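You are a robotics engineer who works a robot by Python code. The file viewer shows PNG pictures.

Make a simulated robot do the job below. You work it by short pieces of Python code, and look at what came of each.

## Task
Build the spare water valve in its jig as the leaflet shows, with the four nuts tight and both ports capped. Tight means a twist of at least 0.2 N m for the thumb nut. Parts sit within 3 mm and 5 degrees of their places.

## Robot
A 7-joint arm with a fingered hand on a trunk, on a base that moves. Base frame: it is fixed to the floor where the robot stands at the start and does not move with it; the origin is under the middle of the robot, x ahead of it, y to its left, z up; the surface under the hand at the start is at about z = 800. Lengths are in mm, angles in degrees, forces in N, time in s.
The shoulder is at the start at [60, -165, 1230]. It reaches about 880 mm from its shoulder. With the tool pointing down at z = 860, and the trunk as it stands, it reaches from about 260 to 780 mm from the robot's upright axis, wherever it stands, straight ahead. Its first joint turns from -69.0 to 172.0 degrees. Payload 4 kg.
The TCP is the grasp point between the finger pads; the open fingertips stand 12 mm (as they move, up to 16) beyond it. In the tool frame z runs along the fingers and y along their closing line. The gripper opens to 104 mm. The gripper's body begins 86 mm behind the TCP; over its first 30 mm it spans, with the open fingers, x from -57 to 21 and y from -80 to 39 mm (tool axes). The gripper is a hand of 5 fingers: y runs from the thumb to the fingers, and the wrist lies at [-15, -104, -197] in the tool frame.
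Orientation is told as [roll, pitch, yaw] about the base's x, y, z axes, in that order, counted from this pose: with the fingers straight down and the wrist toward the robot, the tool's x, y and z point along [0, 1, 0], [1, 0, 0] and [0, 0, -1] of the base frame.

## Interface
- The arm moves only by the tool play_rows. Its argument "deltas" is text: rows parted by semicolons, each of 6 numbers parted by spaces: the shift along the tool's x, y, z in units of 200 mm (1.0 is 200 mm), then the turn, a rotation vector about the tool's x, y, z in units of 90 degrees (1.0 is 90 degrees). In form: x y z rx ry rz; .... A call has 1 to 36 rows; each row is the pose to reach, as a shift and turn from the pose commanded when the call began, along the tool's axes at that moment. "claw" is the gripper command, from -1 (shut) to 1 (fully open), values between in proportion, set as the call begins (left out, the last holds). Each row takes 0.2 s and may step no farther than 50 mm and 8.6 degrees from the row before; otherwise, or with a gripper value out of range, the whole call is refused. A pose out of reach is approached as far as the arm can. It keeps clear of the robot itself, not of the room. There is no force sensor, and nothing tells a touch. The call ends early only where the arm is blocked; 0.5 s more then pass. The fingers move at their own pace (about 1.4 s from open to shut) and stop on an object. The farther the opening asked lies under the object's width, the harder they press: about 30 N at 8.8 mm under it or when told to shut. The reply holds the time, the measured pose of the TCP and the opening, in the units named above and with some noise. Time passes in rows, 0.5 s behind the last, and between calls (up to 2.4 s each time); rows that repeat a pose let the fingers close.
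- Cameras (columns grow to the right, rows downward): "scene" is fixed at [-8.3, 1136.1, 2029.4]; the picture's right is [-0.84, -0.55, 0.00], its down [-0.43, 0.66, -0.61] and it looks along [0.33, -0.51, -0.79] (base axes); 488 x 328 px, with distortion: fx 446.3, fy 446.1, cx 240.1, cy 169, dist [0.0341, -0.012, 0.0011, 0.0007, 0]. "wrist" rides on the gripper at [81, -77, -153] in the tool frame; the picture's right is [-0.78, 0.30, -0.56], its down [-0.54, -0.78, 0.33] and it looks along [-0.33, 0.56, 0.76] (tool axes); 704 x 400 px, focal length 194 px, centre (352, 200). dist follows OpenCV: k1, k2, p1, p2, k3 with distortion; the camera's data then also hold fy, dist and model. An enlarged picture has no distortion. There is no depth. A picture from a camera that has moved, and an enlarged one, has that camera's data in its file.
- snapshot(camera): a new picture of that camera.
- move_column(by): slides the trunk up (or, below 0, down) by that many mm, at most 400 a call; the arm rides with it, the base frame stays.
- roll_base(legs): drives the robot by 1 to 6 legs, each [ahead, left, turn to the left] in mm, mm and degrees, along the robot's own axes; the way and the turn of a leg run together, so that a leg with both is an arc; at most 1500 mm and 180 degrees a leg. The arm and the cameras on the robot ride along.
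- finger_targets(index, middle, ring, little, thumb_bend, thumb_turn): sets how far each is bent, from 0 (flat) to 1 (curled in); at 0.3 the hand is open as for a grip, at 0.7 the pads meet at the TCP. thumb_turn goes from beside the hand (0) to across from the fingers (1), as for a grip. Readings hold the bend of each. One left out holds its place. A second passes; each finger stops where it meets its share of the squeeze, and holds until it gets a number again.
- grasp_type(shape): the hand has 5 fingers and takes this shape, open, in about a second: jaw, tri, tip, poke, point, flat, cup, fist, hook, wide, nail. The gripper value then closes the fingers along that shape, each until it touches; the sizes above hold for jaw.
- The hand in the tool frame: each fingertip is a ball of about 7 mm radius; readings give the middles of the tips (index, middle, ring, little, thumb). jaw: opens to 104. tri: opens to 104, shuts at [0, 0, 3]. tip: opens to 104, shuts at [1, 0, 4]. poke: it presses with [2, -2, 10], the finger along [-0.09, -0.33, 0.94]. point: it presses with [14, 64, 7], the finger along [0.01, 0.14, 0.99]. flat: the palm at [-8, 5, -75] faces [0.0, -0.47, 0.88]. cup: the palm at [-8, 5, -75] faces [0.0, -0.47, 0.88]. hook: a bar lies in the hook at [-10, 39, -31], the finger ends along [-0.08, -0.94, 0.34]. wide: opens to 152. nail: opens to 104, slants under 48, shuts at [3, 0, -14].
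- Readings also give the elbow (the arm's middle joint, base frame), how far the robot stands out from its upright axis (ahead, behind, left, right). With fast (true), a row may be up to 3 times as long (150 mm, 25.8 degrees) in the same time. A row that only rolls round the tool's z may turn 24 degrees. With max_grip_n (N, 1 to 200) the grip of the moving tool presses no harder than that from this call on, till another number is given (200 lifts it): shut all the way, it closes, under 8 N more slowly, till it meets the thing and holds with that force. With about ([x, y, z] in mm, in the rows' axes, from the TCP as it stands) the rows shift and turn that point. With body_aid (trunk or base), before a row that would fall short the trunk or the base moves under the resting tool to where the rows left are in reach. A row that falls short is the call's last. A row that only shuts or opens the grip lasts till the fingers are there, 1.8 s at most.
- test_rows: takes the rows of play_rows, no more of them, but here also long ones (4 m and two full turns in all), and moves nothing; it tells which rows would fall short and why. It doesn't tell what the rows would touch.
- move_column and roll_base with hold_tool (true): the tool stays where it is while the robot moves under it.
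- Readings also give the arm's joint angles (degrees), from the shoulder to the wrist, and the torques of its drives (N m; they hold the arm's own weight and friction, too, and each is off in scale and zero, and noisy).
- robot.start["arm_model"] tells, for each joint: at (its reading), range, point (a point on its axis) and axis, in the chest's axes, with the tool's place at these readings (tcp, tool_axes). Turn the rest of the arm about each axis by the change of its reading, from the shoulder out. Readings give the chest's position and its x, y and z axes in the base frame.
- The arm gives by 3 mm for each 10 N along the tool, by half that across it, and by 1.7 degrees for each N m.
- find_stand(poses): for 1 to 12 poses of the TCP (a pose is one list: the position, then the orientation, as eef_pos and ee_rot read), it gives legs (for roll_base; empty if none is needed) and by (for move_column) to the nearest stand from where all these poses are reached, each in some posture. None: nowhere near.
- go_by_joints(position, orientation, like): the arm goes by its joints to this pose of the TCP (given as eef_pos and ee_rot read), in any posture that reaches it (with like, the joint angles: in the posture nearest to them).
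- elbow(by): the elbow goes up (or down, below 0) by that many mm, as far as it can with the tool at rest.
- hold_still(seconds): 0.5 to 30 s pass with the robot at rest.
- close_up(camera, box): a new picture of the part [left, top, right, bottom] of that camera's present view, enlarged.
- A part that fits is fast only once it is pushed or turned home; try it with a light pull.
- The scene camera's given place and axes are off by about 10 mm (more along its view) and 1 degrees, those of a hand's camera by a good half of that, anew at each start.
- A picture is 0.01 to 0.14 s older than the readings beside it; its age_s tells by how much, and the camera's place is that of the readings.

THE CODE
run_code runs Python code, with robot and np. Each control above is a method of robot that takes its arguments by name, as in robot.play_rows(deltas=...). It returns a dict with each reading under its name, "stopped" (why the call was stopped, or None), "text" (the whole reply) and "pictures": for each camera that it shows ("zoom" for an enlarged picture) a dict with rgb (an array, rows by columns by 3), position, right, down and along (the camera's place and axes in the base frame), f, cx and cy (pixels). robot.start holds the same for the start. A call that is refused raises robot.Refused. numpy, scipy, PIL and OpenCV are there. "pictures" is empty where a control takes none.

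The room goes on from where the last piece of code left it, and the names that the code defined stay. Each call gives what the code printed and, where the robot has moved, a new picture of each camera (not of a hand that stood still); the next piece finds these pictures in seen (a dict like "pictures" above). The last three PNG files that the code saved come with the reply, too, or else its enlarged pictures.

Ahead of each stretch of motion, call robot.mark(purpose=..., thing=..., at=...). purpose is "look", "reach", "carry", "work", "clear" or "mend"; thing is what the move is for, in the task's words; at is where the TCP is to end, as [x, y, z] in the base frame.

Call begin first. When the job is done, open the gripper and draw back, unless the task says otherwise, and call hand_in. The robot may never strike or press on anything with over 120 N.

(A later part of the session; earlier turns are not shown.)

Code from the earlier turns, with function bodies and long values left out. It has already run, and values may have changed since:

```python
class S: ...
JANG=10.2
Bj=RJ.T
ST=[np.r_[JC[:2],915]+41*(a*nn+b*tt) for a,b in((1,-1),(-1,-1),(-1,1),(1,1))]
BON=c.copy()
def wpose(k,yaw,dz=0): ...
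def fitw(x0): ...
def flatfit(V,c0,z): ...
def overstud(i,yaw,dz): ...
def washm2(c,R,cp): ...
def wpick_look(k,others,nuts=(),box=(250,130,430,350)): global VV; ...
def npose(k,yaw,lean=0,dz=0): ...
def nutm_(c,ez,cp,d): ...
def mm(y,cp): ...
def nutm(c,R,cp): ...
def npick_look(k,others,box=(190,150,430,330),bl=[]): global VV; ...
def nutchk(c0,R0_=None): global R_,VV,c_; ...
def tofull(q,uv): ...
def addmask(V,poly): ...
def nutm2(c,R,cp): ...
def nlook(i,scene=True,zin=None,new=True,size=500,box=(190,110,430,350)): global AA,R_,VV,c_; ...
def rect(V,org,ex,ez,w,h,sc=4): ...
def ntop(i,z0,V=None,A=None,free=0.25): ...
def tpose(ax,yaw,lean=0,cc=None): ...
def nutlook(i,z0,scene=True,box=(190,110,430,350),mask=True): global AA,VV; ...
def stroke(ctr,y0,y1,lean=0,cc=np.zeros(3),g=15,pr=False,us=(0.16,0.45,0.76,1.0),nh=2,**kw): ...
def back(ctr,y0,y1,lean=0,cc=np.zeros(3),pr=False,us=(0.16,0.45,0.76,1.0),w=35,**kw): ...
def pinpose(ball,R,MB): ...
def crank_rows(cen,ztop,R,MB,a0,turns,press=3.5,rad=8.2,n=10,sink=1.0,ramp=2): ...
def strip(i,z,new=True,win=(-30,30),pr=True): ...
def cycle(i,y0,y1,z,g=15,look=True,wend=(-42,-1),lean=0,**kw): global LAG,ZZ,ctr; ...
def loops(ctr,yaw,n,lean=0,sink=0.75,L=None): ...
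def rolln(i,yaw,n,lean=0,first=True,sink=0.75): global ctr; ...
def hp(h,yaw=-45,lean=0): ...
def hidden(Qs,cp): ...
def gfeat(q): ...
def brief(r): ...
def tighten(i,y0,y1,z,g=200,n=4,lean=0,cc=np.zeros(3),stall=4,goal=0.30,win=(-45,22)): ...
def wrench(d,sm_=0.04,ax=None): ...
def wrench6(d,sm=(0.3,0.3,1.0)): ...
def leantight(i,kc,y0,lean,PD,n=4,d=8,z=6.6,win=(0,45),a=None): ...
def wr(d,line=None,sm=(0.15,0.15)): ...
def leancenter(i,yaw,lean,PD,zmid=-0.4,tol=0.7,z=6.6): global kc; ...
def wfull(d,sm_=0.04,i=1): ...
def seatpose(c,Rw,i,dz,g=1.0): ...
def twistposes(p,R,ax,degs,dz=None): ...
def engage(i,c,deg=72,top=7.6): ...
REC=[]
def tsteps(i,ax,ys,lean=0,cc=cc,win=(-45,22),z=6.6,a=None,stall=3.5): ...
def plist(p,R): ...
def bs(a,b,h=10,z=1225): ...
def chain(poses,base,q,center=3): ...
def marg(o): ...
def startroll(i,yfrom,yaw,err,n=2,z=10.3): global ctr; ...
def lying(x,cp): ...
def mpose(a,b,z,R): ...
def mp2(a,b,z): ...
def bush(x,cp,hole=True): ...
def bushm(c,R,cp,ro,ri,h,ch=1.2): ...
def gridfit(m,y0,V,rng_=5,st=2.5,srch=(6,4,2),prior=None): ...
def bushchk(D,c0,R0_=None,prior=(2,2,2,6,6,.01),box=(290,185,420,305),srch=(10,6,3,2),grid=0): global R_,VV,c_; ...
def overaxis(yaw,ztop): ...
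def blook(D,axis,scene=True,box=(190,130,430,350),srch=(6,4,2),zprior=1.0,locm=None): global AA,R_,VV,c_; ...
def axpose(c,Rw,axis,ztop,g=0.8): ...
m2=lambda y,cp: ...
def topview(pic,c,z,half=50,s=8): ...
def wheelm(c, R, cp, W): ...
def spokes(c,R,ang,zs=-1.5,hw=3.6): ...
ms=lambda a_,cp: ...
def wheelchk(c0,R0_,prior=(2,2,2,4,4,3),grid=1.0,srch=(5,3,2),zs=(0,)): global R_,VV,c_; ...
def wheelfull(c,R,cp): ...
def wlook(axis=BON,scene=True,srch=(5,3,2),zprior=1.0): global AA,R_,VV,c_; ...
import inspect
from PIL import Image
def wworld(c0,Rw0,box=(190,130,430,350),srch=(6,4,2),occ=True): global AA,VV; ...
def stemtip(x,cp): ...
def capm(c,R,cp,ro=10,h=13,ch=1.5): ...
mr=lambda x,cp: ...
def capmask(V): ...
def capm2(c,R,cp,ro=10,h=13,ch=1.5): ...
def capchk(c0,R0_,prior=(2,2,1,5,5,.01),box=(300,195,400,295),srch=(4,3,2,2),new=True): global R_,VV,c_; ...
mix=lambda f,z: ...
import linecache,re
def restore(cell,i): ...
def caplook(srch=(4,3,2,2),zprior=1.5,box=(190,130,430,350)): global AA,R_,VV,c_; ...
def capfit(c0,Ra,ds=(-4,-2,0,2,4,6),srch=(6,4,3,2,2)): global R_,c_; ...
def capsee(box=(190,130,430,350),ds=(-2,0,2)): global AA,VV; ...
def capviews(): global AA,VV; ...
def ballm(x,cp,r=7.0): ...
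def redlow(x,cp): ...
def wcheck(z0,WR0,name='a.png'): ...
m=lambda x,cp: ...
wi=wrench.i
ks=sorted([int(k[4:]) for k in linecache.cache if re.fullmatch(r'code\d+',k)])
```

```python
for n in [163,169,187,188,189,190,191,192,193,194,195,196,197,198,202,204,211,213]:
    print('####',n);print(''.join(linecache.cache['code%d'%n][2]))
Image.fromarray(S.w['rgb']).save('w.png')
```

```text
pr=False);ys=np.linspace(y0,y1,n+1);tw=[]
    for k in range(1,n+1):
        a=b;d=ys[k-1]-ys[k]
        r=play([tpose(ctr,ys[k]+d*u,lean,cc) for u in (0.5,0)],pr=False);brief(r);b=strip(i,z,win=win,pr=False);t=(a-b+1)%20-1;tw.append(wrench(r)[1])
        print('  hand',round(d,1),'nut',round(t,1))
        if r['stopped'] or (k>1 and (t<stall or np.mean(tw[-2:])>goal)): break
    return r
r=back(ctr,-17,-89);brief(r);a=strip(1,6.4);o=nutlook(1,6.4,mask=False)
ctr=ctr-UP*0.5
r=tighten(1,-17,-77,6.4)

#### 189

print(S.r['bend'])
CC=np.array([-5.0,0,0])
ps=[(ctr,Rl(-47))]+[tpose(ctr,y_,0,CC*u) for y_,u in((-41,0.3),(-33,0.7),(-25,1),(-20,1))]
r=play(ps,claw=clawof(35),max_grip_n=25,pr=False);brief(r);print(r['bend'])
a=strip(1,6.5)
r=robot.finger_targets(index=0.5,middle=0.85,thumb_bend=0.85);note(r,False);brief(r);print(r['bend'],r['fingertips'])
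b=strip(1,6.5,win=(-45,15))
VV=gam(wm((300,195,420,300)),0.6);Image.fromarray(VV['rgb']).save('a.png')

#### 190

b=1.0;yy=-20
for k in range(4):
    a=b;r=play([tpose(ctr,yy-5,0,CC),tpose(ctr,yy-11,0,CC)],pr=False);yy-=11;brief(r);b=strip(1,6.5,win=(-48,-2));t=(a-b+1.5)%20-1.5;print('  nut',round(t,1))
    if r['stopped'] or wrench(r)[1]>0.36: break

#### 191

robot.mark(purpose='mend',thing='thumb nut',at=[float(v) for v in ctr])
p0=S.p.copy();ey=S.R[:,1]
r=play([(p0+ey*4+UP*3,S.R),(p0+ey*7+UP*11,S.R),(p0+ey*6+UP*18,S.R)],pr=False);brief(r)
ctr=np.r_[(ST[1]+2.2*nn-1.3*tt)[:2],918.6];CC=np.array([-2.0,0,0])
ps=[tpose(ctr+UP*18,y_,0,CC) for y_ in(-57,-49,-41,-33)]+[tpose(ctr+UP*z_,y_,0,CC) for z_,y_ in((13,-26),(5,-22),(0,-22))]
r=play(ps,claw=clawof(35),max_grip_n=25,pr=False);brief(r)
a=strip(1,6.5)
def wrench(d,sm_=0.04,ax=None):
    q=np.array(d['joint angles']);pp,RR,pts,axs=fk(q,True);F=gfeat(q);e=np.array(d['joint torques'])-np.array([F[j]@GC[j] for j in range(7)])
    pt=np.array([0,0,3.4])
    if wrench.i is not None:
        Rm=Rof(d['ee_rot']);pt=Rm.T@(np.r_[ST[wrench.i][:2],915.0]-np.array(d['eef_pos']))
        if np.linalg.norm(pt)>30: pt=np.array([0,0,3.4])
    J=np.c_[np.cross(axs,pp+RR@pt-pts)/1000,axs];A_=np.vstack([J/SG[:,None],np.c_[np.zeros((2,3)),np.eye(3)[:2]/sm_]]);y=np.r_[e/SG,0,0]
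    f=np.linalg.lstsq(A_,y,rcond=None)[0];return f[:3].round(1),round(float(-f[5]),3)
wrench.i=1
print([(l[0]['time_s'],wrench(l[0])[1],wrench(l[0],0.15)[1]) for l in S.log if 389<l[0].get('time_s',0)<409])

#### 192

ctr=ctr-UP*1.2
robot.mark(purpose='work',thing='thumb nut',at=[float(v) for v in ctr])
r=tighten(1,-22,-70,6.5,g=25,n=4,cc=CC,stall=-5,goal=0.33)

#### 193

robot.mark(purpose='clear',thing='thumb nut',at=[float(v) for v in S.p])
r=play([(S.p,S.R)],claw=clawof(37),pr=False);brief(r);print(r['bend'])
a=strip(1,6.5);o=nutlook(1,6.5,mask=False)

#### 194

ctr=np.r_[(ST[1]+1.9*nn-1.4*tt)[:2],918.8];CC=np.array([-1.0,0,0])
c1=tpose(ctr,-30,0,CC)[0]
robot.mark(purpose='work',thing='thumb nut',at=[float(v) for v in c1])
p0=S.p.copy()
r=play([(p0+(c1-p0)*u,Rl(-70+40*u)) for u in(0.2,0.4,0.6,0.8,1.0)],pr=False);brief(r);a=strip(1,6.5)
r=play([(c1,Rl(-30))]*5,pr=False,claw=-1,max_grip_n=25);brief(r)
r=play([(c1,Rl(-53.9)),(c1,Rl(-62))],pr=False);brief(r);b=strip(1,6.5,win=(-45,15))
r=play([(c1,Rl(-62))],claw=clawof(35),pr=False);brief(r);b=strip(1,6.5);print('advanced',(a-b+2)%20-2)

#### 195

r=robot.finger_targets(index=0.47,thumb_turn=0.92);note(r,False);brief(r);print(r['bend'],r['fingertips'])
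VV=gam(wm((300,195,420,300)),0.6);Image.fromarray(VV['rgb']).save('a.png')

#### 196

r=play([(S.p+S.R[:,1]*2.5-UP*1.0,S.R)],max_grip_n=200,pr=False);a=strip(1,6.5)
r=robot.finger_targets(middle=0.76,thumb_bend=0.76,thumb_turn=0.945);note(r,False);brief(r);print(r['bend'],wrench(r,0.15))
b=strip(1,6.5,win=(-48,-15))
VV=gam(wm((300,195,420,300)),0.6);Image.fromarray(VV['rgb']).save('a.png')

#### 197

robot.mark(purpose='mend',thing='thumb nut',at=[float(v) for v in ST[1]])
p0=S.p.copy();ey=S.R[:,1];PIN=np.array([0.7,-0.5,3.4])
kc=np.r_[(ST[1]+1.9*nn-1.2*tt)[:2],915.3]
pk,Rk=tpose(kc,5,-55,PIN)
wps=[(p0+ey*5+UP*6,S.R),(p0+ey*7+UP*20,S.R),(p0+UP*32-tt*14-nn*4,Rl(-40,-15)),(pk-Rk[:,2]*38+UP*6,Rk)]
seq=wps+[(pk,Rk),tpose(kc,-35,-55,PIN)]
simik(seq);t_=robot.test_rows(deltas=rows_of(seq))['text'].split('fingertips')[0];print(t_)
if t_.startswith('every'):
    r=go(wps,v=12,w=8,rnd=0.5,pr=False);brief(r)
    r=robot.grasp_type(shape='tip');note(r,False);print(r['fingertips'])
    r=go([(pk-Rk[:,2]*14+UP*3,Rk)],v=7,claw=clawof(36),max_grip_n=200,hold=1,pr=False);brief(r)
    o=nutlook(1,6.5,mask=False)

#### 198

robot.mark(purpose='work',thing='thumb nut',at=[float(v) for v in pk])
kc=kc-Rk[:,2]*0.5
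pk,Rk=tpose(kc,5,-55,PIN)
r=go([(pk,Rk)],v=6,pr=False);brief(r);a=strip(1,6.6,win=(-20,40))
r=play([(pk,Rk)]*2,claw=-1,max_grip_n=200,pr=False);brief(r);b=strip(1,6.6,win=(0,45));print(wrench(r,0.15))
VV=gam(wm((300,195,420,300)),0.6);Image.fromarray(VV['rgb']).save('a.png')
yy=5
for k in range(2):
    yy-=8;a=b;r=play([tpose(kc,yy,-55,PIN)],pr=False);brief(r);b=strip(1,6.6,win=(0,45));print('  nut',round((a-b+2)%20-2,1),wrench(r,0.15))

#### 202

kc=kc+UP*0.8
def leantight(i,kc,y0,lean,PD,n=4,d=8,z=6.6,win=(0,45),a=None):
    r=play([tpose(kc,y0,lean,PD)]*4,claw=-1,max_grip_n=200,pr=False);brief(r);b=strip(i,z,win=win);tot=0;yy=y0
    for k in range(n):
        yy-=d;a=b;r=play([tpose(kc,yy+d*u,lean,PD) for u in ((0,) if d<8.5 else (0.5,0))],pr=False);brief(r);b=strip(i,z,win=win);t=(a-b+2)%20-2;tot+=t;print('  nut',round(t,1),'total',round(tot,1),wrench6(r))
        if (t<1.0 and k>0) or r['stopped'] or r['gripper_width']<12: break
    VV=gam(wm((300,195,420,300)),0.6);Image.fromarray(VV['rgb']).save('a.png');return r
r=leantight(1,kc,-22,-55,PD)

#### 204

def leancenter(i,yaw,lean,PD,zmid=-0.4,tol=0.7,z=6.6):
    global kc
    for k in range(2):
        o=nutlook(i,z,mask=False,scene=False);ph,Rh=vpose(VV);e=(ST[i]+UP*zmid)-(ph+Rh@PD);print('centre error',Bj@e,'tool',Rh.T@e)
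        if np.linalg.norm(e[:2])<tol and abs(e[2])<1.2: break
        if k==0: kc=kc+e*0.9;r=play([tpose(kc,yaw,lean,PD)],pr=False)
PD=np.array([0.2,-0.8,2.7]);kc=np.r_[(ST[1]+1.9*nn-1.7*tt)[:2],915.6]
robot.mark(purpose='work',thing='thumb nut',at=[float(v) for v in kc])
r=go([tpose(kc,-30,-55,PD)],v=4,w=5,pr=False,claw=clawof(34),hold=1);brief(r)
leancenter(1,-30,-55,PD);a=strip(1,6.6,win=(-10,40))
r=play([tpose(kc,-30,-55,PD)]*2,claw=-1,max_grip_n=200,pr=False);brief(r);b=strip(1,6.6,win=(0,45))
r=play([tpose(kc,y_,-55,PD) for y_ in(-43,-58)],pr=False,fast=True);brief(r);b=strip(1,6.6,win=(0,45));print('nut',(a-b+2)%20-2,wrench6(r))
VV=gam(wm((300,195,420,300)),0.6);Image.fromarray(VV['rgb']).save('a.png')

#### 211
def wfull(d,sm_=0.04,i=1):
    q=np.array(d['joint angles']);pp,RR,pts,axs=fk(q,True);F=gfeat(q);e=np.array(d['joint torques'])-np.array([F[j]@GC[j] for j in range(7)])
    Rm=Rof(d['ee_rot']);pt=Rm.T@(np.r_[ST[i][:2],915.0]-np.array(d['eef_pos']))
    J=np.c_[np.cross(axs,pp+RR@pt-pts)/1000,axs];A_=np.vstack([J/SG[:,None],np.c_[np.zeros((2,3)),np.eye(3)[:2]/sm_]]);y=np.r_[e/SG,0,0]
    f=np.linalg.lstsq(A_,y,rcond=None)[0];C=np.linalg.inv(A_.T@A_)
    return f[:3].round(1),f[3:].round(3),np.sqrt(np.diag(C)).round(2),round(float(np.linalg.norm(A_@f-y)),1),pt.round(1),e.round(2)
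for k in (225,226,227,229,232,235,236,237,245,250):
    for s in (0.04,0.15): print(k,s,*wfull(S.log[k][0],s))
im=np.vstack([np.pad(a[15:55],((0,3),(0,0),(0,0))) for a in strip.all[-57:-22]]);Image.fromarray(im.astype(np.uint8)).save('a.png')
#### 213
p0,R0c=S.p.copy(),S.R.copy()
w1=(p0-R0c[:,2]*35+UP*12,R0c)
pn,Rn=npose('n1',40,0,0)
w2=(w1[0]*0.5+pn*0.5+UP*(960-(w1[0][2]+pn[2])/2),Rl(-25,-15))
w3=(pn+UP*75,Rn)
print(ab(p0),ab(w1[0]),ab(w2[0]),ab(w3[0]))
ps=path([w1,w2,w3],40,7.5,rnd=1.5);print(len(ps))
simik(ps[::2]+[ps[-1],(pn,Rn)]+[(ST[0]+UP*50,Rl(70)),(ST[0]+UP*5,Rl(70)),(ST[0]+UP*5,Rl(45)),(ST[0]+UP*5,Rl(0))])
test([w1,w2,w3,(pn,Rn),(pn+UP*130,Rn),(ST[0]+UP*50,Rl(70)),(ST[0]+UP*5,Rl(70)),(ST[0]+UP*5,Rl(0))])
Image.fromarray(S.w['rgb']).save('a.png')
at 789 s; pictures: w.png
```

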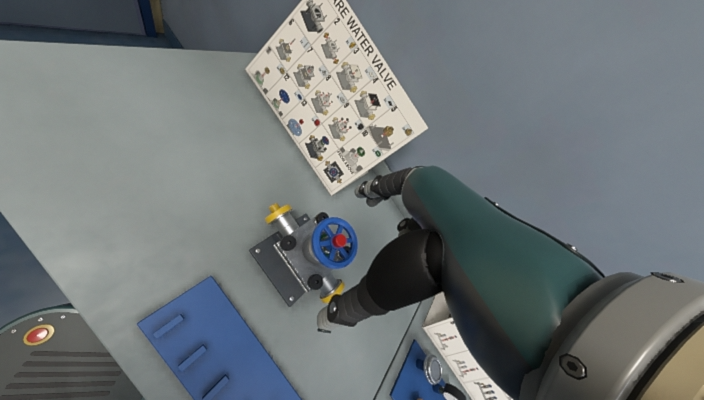

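```python
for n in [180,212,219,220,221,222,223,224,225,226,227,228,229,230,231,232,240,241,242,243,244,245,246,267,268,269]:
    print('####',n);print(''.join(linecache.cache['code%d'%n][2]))
Image.fromarray(S.w['rgb']).save('w.png')
```

```text
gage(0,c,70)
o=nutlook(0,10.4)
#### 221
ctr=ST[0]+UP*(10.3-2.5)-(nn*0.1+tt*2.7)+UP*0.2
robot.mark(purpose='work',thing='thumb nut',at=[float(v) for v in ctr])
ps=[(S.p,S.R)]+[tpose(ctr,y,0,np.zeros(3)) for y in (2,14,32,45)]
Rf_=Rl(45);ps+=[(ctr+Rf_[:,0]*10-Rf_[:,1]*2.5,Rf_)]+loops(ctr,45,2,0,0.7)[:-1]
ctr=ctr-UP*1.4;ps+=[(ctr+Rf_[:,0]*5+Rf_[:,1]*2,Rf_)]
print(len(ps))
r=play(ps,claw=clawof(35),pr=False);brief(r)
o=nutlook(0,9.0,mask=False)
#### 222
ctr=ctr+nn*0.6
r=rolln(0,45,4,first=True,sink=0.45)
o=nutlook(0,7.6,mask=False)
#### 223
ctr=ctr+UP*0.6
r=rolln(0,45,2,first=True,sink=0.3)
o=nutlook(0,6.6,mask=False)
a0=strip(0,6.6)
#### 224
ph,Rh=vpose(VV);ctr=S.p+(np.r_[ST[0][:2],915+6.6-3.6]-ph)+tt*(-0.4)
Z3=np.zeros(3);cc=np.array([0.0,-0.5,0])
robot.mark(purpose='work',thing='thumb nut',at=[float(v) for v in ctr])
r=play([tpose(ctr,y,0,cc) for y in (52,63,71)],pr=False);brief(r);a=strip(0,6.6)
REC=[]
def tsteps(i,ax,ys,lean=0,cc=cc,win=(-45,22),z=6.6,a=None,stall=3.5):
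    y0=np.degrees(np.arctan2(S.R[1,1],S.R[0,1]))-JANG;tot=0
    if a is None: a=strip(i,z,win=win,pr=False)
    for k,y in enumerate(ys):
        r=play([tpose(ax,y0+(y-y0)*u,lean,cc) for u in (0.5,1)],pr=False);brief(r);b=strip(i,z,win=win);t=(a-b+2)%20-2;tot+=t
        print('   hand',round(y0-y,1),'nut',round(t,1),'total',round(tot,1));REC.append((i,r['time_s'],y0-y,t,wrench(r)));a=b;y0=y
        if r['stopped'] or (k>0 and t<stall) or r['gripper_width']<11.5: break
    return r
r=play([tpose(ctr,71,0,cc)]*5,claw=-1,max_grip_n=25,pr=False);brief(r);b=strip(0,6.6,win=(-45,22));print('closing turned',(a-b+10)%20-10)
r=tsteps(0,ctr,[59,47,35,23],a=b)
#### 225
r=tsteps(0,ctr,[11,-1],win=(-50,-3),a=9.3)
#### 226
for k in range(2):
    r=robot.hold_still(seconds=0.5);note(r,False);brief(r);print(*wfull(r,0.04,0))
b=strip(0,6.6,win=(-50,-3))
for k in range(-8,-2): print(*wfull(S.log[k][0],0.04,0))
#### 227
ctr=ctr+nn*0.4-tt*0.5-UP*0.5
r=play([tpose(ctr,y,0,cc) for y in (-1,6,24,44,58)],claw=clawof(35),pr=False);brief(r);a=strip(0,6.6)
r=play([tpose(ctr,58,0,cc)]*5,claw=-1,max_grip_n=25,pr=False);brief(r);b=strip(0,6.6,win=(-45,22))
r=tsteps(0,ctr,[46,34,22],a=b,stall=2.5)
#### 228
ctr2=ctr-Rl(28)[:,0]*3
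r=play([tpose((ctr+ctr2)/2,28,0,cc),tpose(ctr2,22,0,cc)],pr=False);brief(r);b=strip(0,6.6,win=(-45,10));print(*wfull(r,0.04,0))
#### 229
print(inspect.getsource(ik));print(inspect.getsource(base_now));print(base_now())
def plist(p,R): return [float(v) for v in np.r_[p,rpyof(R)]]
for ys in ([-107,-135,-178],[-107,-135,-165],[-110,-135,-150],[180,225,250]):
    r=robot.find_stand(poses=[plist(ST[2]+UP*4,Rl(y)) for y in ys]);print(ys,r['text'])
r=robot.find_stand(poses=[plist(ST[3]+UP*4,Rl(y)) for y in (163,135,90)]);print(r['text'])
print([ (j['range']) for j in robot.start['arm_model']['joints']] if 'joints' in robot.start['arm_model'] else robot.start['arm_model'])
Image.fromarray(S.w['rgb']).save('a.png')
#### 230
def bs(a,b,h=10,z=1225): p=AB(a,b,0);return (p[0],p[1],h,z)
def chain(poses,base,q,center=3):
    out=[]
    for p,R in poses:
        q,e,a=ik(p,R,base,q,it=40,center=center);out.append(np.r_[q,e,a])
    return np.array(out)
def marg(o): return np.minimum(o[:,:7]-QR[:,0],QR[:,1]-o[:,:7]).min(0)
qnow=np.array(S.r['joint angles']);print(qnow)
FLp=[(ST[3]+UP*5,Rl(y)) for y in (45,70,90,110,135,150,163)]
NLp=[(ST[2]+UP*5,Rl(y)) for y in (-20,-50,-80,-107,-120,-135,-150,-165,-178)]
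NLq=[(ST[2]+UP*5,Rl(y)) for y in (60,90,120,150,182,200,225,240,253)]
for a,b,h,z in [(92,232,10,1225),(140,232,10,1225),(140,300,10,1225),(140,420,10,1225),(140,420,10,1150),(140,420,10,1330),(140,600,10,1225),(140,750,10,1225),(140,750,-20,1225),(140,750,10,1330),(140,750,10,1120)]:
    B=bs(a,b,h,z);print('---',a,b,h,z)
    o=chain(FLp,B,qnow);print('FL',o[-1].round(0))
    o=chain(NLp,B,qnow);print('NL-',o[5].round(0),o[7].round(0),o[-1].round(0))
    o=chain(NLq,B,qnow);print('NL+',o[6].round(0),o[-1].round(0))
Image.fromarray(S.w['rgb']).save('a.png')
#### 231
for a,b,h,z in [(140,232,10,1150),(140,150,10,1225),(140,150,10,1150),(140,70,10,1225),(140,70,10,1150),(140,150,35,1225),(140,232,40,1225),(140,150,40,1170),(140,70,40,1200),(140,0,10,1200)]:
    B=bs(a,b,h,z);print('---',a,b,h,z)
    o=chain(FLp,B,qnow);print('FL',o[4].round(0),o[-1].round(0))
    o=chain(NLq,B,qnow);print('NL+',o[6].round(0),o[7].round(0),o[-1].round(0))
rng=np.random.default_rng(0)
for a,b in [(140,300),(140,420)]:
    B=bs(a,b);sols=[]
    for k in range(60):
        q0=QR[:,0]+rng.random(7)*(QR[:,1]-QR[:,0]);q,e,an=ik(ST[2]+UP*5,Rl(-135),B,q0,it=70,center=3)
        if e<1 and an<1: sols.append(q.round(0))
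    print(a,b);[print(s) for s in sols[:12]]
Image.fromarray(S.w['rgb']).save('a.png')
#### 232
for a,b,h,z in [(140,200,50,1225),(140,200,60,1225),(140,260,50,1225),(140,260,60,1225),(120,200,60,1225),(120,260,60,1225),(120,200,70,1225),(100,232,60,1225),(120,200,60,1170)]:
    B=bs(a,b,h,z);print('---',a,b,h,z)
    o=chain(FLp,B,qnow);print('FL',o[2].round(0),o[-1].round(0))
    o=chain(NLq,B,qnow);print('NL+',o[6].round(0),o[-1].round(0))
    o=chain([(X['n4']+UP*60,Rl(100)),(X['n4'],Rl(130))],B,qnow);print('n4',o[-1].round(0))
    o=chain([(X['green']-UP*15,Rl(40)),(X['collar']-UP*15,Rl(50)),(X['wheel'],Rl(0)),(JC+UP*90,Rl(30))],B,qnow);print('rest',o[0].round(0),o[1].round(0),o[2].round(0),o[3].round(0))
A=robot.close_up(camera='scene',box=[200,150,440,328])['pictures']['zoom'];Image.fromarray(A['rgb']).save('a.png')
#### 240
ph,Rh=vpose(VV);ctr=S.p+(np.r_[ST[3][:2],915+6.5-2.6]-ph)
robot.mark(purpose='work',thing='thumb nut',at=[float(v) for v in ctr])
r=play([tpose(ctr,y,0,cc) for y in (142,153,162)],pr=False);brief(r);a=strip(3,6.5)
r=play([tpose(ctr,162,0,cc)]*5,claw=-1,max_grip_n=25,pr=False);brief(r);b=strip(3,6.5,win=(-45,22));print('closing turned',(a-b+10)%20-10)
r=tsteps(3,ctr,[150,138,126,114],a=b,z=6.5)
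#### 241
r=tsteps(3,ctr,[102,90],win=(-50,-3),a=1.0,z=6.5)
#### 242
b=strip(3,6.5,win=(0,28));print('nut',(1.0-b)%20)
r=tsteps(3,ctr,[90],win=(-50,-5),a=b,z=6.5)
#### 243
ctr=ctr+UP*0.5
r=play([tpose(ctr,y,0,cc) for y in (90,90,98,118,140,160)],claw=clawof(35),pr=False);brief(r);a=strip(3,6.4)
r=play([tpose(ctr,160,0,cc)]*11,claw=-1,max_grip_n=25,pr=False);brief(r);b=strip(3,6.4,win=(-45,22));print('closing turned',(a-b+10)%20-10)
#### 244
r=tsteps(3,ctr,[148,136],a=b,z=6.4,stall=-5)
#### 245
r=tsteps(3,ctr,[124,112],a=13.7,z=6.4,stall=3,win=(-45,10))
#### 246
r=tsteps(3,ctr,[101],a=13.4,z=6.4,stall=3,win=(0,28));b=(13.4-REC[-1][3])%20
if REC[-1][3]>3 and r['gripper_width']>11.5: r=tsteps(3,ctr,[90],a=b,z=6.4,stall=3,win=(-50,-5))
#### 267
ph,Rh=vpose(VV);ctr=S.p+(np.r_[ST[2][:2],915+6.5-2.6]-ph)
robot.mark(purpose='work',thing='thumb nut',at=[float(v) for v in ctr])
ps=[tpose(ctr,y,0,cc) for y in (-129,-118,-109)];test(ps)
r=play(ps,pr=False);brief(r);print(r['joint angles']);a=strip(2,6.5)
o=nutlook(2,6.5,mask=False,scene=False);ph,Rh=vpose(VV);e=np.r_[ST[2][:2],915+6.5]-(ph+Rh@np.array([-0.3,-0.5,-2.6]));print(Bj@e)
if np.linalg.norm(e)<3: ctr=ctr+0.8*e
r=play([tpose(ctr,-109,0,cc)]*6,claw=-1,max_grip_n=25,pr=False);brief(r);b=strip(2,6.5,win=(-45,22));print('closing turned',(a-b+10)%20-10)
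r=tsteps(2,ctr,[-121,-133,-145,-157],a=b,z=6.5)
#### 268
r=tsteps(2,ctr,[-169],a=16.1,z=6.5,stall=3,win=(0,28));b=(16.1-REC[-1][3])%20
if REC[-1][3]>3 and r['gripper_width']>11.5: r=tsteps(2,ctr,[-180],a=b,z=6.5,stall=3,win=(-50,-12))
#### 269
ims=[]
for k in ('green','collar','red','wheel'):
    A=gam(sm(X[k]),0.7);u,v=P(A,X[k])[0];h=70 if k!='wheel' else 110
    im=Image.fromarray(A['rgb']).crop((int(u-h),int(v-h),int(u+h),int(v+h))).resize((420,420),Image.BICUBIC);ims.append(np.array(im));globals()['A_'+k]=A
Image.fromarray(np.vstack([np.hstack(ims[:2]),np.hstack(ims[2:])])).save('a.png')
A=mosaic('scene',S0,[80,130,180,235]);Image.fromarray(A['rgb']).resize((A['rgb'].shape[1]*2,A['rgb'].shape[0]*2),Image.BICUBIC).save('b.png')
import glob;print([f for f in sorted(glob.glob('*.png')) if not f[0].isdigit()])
at 789 s; pictures: w.png
```

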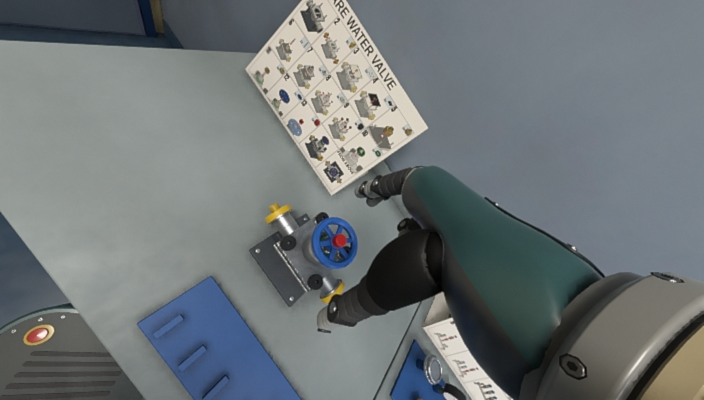

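```python
for t in REC: print(t[0],t[1],'hand',round(t[2],1),'nut',round(t[3],1),'tw',t[4][1],t[4][0])
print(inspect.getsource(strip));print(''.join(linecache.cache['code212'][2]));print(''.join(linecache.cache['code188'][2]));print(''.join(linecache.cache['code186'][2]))
print(len(strip.all),strip.all[0].shape,strip.__dict__.keys())
Image.fromarray(S.w['rgb']).save('w.png')
```

```text
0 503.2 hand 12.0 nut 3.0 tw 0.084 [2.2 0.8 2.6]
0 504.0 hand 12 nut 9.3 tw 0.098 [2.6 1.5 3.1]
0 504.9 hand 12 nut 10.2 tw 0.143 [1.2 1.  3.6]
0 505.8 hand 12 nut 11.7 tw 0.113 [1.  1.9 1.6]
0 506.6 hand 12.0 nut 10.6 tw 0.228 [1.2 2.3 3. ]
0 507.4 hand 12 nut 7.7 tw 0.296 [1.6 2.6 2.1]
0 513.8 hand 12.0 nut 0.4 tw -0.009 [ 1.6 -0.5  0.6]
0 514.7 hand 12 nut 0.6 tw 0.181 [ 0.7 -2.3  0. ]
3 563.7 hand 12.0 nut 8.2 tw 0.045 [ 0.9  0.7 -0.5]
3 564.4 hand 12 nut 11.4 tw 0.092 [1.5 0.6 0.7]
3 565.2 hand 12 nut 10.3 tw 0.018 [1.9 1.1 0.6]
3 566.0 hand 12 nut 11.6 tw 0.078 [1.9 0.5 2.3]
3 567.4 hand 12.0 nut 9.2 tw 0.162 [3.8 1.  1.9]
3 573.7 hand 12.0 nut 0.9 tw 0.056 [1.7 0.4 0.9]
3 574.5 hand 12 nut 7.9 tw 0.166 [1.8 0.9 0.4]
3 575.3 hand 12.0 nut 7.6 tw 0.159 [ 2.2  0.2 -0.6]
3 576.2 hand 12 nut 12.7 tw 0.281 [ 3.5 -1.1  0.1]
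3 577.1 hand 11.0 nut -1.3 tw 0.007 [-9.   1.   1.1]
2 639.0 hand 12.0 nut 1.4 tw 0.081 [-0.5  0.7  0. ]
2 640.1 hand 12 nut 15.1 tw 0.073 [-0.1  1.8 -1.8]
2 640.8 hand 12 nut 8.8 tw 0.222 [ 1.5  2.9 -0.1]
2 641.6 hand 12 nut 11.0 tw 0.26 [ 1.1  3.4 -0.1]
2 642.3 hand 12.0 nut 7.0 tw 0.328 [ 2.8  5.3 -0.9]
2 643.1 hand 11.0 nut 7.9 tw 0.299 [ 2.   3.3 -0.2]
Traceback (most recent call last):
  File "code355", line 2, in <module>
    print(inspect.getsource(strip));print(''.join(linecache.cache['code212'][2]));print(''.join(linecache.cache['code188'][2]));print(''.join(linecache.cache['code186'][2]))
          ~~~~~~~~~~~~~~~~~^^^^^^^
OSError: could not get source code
at 789 s; pictures: none, as the robot has not moved
```

```python
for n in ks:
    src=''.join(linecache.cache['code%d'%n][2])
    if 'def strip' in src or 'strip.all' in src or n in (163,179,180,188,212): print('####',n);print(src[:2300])
print(len(strip.all),strip.all[0].shape,strip.__dict__.keys())
Image.fromarray(S.w['rgb']).save('w.png')
```

```text
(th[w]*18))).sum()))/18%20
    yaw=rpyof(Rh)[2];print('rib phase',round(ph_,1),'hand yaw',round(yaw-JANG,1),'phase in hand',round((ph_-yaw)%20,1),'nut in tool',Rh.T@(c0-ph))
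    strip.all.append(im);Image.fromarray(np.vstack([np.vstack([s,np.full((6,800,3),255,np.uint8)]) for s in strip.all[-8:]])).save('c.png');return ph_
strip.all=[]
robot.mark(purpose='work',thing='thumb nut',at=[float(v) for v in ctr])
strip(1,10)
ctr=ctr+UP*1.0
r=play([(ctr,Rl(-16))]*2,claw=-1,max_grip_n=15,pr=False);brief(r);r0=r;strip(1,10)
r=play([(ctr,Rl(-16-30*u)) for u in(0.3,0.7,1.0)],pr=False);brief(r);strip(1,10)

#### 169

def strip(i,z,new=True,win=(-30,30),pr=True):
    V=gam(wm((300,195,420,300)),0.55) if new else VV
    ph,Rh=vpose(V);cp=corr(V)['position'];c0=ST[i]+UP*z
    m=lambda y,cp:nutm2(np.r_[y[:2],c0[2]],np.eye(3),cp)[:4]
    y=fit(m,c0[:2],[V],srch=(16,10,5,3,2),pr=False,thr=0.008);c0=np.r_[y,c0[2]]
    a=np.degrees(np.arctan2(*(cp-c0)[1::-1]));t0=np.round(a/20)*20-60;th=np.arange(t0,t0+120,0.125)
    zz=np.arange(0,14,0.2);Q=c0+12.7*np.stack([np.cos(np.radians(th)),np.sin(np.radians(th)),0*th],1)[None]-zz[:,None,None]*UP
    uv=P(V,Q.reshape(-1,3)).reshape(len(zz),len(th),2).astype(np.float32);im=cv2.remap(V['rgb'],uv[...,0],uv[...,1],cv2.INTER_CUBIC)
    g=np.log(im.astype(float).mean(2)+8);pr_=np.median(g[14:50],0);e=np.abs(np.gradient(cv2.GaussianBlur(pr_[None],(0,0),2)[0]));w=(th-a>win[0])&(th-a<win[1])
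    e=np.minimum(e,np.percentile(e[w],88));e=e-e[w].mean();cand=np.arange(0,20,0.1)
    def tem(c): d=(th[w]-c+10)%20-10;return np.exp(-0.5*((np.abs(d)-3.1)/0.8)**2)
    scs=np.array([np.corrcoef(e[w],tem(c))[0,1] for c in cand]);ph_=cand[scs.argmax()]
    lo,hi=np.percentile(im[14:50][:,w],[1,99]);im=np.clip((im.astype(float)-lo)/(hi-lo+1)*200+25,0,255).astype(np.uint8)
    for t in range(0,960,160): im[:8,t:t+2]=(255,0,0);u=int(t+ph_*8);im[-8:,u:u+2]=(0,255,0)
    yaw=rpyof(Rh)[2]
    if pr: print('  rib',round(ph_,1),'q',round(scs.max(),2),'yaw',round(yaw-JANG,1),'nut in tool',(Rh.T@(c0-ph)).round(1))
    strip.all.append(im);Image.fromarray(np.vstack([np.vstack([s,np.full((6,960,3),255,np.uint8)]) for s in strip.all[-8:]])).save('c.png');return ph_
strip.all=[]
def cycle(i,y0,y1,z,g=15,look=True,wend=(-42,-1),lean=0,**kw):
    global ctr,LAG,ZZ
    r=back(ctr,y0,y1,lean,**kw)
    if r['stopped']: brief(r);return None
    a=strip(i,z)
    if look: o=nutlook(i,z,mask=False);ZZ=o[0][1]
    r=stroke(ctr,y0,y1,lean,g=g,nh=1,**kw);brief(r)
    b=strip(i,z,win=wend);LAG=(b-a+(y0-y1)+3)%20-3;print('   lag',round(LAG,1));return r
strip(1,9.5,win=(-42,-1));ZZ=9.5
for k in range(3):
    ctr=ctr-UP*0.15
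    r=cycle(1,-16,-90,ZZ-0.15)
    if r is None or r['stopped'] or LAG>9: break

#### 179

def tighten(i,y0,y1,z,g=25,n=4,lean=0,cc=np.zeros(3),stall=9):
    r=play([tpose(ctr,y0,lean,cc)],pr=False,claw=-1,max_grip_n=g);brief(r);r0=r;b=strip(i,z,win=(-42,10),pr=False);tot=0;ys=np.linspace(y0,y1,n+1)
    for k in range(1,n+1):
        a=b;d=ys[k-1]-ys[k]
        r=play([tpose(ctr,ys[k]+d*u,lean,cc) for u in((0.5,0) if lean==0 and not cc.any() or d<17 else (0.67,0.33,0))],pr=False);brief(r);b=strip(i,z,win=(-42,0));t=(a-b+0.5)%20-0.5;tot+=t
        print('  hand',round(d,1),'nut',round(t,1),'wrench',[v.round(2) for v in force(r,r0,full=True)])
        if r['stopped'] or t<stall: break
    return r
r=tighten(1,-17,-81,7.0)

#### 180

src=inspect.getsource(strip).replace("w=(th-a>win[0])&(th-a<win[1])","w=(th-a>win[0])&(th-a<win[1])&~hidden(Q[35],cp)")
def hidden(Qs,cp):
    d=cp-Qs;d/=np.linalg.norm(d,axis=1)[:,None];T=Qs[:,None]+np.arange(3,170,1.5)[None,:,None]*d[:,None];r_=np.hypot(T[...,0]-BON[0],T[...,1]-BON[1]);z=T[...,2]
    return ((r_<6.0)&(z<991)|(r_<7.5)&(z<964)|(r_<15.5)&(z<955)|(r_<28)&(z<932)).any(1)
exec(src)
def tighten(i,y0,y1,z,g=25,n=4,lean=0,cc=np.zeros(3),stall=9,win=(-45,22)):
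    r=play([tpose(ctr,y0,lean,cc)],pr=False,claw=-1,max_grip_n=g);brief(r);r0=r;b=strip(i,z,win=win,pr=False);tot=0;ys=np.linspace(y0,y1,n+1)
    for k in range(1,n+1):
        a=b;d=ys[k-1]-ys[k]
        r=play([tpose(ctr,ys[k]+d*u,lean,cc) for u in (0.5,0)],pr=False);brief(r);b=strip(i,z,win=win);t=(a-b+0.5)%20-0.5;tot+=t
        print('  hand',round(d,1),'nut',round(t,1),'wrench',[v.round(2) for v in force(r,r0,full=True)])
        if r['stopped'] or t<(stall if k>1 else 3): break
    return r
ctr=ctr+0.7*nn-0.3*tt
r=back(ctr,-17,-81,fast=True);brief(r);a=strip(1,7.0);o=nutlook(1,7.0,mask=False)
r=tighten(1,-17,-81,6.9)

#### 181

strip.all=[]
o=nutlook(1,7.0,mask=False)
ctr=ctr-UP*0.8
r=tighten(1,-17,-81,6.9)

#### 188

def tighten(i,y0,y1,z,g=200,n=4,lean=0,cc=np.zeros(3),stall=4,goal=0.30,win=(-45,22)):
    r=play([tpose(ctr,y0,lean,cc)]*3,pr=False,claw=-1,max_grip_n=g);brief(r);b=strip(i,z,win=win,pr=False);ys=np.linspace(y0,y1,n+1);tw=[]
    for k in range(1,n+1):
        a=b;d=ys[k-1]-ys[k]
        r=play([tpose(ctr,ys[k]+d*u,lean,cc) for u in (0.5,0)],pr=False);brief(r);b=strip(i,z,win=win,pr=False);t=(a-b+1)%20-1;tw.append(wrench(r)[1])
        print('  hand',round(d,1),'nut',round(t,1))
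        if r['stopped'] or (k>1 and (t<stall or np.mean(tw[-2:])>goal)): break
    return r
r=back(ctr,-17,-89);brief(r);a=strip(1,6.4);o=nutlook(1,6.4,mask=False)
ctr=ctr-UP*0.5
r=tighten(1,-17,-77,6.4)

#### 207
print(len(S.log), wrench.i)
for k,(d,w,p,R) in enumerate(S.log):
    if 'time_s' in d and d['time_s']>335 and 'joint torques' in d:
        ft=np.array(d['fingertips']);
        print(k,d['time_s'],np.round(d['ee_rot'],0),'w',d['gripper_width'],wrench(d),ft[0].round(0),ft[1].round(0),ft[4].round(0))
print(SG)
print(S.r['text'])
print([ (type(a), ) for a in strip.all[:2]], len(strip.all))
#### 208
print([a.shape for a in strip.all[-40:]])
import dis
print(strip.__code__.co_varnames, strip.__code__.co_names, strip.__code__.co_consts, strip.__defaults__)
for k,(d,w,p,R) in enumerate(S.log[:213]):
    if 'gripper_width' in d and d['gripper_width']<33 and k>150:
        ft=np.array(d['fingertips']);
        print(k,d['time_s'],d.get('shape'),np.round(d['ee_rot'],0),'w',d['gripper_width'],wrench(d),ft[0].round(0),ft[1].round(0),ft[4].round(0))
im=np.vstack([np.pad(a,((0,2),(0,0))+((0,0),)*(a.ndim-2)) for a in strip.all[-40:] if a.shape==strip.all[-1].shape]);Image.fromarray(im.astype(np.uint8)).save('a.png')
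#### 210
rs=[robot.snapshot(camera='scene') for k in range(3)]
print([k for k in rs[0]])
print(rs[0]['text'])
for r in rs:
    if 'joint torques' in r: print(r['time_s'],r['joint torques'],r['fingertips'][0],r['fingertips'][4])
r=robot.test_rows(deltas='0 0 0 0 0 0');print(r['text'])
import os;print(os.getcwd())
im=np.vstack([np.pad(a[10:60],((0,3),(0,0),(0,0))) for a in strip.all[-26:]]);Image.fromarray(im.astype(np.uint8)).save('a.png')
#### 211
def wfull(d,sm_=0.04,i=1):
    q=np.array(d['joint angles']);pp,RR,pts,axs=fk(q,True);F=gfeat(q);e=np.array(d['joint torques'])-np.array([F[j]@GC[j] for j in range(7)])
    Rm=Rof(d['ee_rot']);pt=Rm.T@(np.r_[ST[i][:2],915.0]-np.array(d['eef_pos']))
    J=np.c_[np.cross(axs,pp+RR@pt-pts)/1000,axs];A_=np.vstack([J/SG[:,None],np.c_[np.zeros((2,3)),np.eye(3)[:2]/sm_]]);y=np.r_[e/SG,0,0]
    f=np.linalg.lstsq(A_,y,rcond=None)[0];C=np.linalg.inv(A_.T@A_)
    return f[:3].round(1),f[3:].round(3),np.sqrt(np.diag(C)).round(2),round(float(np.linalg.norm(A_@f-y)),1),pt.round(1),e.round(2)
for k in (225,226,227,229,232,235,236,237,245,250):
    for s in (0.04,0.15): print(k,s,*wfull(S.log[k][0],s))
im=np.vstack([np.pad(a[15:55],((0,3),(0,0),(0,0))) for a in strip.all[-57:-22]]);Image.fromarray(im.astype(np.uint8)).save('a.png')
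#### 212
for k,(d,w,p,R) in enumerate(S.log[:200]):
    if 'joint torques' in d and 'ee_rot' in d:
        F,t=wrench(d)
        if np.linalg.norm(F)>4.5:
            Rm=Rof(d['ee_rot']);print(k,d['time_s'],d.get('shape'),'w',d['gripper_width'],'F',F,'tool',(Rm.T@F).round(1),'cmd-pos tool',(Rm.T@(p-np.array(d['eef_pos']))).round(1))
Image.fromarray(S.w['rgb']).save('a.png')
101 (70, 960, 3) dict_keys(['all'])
at 789 s; pictures: w.png
```

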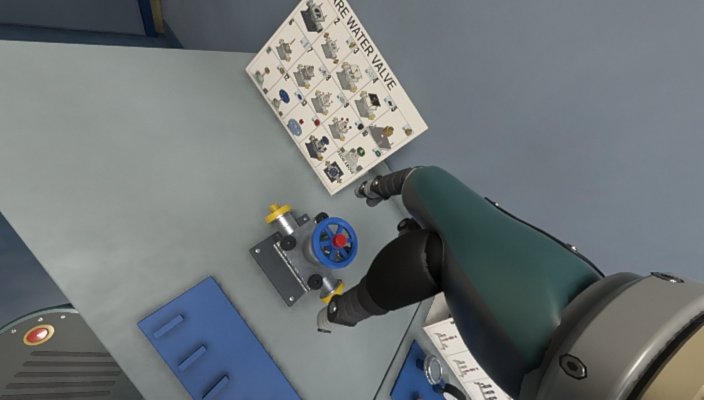

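```python
from PIL import ImageDraw
ph=[]
for a in strip.all:
    g=np.where((a[-3,:,1]==255)&(a[-3,:,0]==0)&(a[-3,:,2]==0))[0];ph.append(round(g[0]/8,1) if len(g) else None)
print(list(enumerate(ph)))
for nm,(i0,i1) in (('a.png',(0,24)),('b.png',(24,48)),('c.png',(48,72))):
    im=Image.fromarray(np.vstack([np.pad(np.vstack([a[12:52],a[-4:]]),((0,3),(40,0),(0,0))) for a in strip.all[i0:i1]]));dr=ImageDraw.Draw(im)
    for j in range(i0,i1): dr.text((2,(j-i0)*47+14),str(j),fill=(255,255,0))
    im.save(nm)
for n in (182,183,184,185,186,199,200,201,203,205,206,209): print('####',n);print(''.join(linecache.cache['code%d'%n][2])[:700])
```

```text
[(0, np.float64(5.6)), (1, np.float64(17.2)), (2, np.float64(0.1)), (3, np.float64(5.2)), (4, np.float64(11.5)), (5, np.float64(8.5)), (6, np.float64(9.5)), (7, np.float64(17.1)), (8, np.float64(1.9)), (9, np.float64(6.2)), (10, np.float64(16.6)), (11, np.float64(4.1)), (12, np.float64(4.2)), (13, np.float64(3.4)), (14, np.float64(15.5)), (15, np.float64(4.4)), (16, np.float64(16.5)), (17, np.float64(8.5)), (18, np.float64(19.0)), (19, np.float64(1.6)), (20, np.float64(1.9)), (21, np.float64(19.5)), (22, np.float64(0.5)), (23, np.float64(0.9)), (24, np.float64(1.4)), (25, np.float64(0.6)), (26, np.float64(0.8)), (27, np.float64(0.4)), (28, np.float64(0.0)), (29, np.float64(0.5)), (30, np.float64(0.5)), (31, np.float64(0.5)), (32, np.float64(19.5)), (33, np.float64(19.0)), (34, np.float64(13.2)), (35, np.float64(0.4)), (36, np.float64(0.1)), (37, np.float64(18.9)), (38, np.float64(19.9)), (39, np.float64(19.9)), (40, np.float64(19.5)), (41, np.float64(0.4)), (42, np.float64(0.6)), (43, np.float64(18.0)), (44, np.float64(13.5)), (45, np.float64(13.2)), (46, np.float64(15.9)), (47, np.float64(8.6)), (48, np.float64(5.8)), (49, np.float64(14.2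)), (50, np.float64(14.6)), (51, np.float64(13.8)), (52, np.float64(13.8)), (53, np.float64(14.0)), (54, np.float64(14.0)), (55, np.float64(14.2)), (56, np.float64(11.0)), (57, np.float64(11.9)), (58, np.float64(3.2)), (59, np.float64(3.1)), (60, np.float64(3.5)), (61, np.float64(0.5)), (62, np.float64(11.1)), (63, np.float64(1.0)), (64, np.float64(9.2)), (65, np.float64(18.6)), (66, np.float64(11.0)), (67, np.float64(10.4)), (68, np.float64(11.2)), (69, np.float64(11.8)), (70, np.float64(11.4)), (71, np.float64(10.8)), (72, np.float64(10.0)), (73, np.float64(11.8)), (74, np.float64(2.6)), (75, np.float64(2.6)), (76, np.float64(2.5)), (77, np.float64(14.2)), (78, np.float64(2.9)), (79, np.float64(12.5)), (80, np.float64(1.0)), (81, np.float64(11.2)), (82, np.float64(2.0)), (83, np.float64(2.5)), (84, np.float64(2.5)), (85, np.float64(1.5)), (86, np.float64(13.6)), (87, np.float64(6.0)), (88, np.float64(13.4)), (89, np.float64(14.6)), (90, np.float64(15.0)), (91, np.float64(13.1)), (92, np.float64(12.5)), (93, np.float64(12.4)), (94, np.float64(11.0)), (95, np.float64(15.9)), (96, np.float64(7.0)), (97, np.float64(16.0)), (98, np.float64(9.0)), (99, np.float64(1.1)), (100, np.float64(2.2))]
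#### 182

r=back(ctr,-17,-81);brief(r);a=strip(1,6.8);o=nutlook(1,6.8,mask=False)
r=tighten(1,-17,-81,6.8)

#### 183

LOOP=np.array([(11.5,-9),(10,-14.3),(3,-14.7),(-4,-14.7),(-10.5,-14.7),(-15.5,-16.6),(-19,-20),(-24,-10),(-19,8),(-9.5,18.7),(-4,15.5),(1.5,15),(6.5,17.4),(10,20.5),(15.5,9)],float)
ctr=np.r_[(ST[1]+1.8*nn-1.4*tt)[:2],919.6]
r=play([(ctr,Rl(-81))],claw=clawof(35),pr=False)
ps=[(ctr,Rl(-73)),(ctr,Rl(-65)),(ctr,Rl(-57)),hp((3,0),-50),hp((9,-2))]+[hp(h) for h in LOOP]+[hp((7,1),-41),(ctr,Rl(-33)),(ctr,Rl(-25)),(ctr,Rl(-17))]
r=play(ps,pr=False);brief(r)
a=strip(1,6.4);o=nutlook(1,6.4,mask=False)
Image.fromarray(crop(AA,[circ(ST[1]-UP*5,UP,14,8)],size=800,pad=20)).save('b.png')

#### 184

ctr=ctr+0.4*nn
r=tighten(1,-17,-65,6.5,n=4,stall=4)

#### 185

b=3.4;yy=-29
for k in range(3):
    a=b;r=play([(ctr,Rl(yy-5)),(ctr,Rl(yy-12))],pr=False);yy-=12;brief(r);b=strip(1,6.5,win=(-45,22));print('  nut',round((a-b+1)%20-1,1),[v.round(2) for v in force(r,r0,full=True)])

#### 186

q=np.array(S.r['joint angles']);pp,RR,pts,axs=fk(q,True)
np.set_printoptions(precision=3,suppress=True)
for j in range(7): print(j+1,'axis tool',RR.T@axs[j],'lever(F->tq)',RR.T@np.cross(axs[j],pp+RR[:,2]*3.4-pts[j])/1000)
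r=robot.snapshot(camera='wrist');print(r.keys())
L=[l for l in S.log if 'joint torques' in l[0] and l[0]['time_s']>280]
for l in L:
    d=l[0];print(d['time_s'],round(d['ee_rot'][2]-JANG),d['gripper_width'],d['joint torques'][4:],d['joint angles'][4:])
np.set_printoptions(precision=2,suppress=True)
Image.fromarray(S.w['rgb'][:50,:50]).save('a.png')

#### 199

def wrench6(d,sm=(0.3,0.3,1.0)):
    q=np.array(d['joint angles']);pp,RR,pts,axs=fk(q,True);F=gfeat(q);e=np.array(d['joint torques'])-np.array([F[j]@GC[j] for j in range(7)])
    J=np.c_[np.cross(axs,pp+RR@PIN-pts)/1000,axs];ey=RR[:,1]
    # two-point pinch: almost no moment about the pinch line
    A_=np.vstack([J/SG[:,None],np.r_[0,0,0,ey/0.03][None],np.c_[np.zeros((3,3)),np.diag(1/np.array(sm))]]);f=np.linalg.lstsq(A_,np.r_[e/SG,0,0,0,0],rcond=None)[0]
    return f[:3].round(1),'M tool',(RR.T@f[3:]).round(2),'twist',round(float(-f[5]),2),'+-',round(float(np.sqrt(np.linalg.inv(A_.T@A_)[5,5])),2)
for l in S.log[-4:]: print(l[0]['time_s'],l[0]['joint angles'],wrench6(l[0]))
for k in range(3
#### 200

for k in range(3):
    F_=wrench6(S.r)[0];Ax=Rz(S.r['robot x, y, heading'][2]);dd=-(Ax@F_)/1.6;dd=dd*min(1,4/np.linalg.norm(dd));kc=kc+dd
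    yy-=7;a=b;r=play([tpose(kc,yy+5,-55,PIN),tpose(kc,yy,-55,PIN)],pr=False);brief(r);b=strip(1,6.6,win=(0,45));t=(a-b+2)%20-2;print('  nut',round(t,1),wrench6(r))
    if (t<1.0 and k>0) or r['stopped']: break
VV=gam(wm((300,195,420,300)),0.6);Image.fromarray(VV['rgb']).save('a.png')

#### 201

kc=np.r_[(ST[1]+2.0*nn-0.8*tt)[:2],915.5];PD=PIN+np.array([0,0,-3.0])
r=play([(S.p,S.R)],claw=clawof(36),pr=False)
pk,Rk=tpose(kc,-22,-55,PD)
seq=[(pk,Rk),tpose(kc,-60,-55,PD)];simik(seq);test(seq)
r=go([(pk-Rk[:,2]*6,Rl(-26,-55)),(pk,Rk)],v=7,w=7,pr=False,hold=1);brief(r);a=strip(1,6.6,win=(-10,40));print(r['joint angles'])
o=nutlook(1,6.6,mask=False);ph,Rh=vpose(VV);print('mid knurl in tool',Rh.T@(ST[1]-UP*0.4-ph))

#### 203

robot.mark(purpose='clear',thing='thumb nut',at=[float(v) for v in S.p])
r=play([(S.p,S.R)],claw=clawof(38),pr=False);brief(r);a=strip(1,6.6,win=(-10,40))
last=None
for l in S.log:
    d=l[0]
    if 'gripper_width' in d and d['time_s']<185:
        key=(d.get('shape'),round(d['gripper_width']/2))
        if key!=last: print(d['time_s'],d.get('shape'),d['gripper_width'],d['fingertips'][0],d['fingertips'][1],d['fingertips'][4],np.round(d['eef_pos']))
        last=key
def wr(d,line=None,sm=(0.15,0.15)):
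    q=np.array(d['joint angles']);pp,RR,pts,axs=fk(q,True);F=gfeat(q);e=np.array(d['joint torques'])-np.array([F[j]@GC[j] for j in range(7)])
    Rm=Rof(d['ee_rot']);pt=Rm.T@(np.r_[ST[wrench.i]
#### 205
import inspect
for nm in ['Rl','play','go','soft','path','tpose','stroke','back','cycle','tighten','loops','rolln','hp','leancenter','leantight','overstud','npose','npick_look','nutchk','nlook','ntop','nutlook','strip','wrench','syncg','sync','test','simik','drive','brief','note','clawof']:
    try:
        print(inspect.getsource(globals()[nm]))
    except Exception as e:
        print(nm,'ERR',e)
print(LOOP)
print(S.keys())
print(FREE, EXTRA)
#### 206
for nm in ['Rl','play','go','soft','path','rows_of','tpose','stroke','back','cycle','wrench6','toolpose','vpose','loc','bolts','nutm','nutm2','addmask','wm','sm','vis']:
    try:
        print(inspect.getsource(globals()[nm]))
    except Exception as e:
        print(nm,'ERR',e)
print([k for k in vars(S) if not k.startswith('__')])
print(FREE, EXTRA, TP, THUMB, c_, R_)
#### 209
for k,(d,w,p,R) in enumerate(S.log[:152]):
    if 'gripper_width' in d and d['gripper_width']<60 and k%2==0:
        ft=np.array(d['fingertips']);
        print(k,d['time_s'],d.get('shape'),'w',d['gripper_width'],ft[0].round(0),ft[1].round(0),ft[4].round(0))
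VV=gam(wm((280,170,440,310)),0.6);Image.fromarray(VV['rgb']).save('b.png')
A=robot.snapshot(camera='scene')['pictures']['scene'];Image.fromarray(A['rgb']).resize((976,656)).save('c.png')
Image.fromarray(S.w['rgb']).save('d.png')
at 789 s; pictures: a.png, b.png, c.png
```

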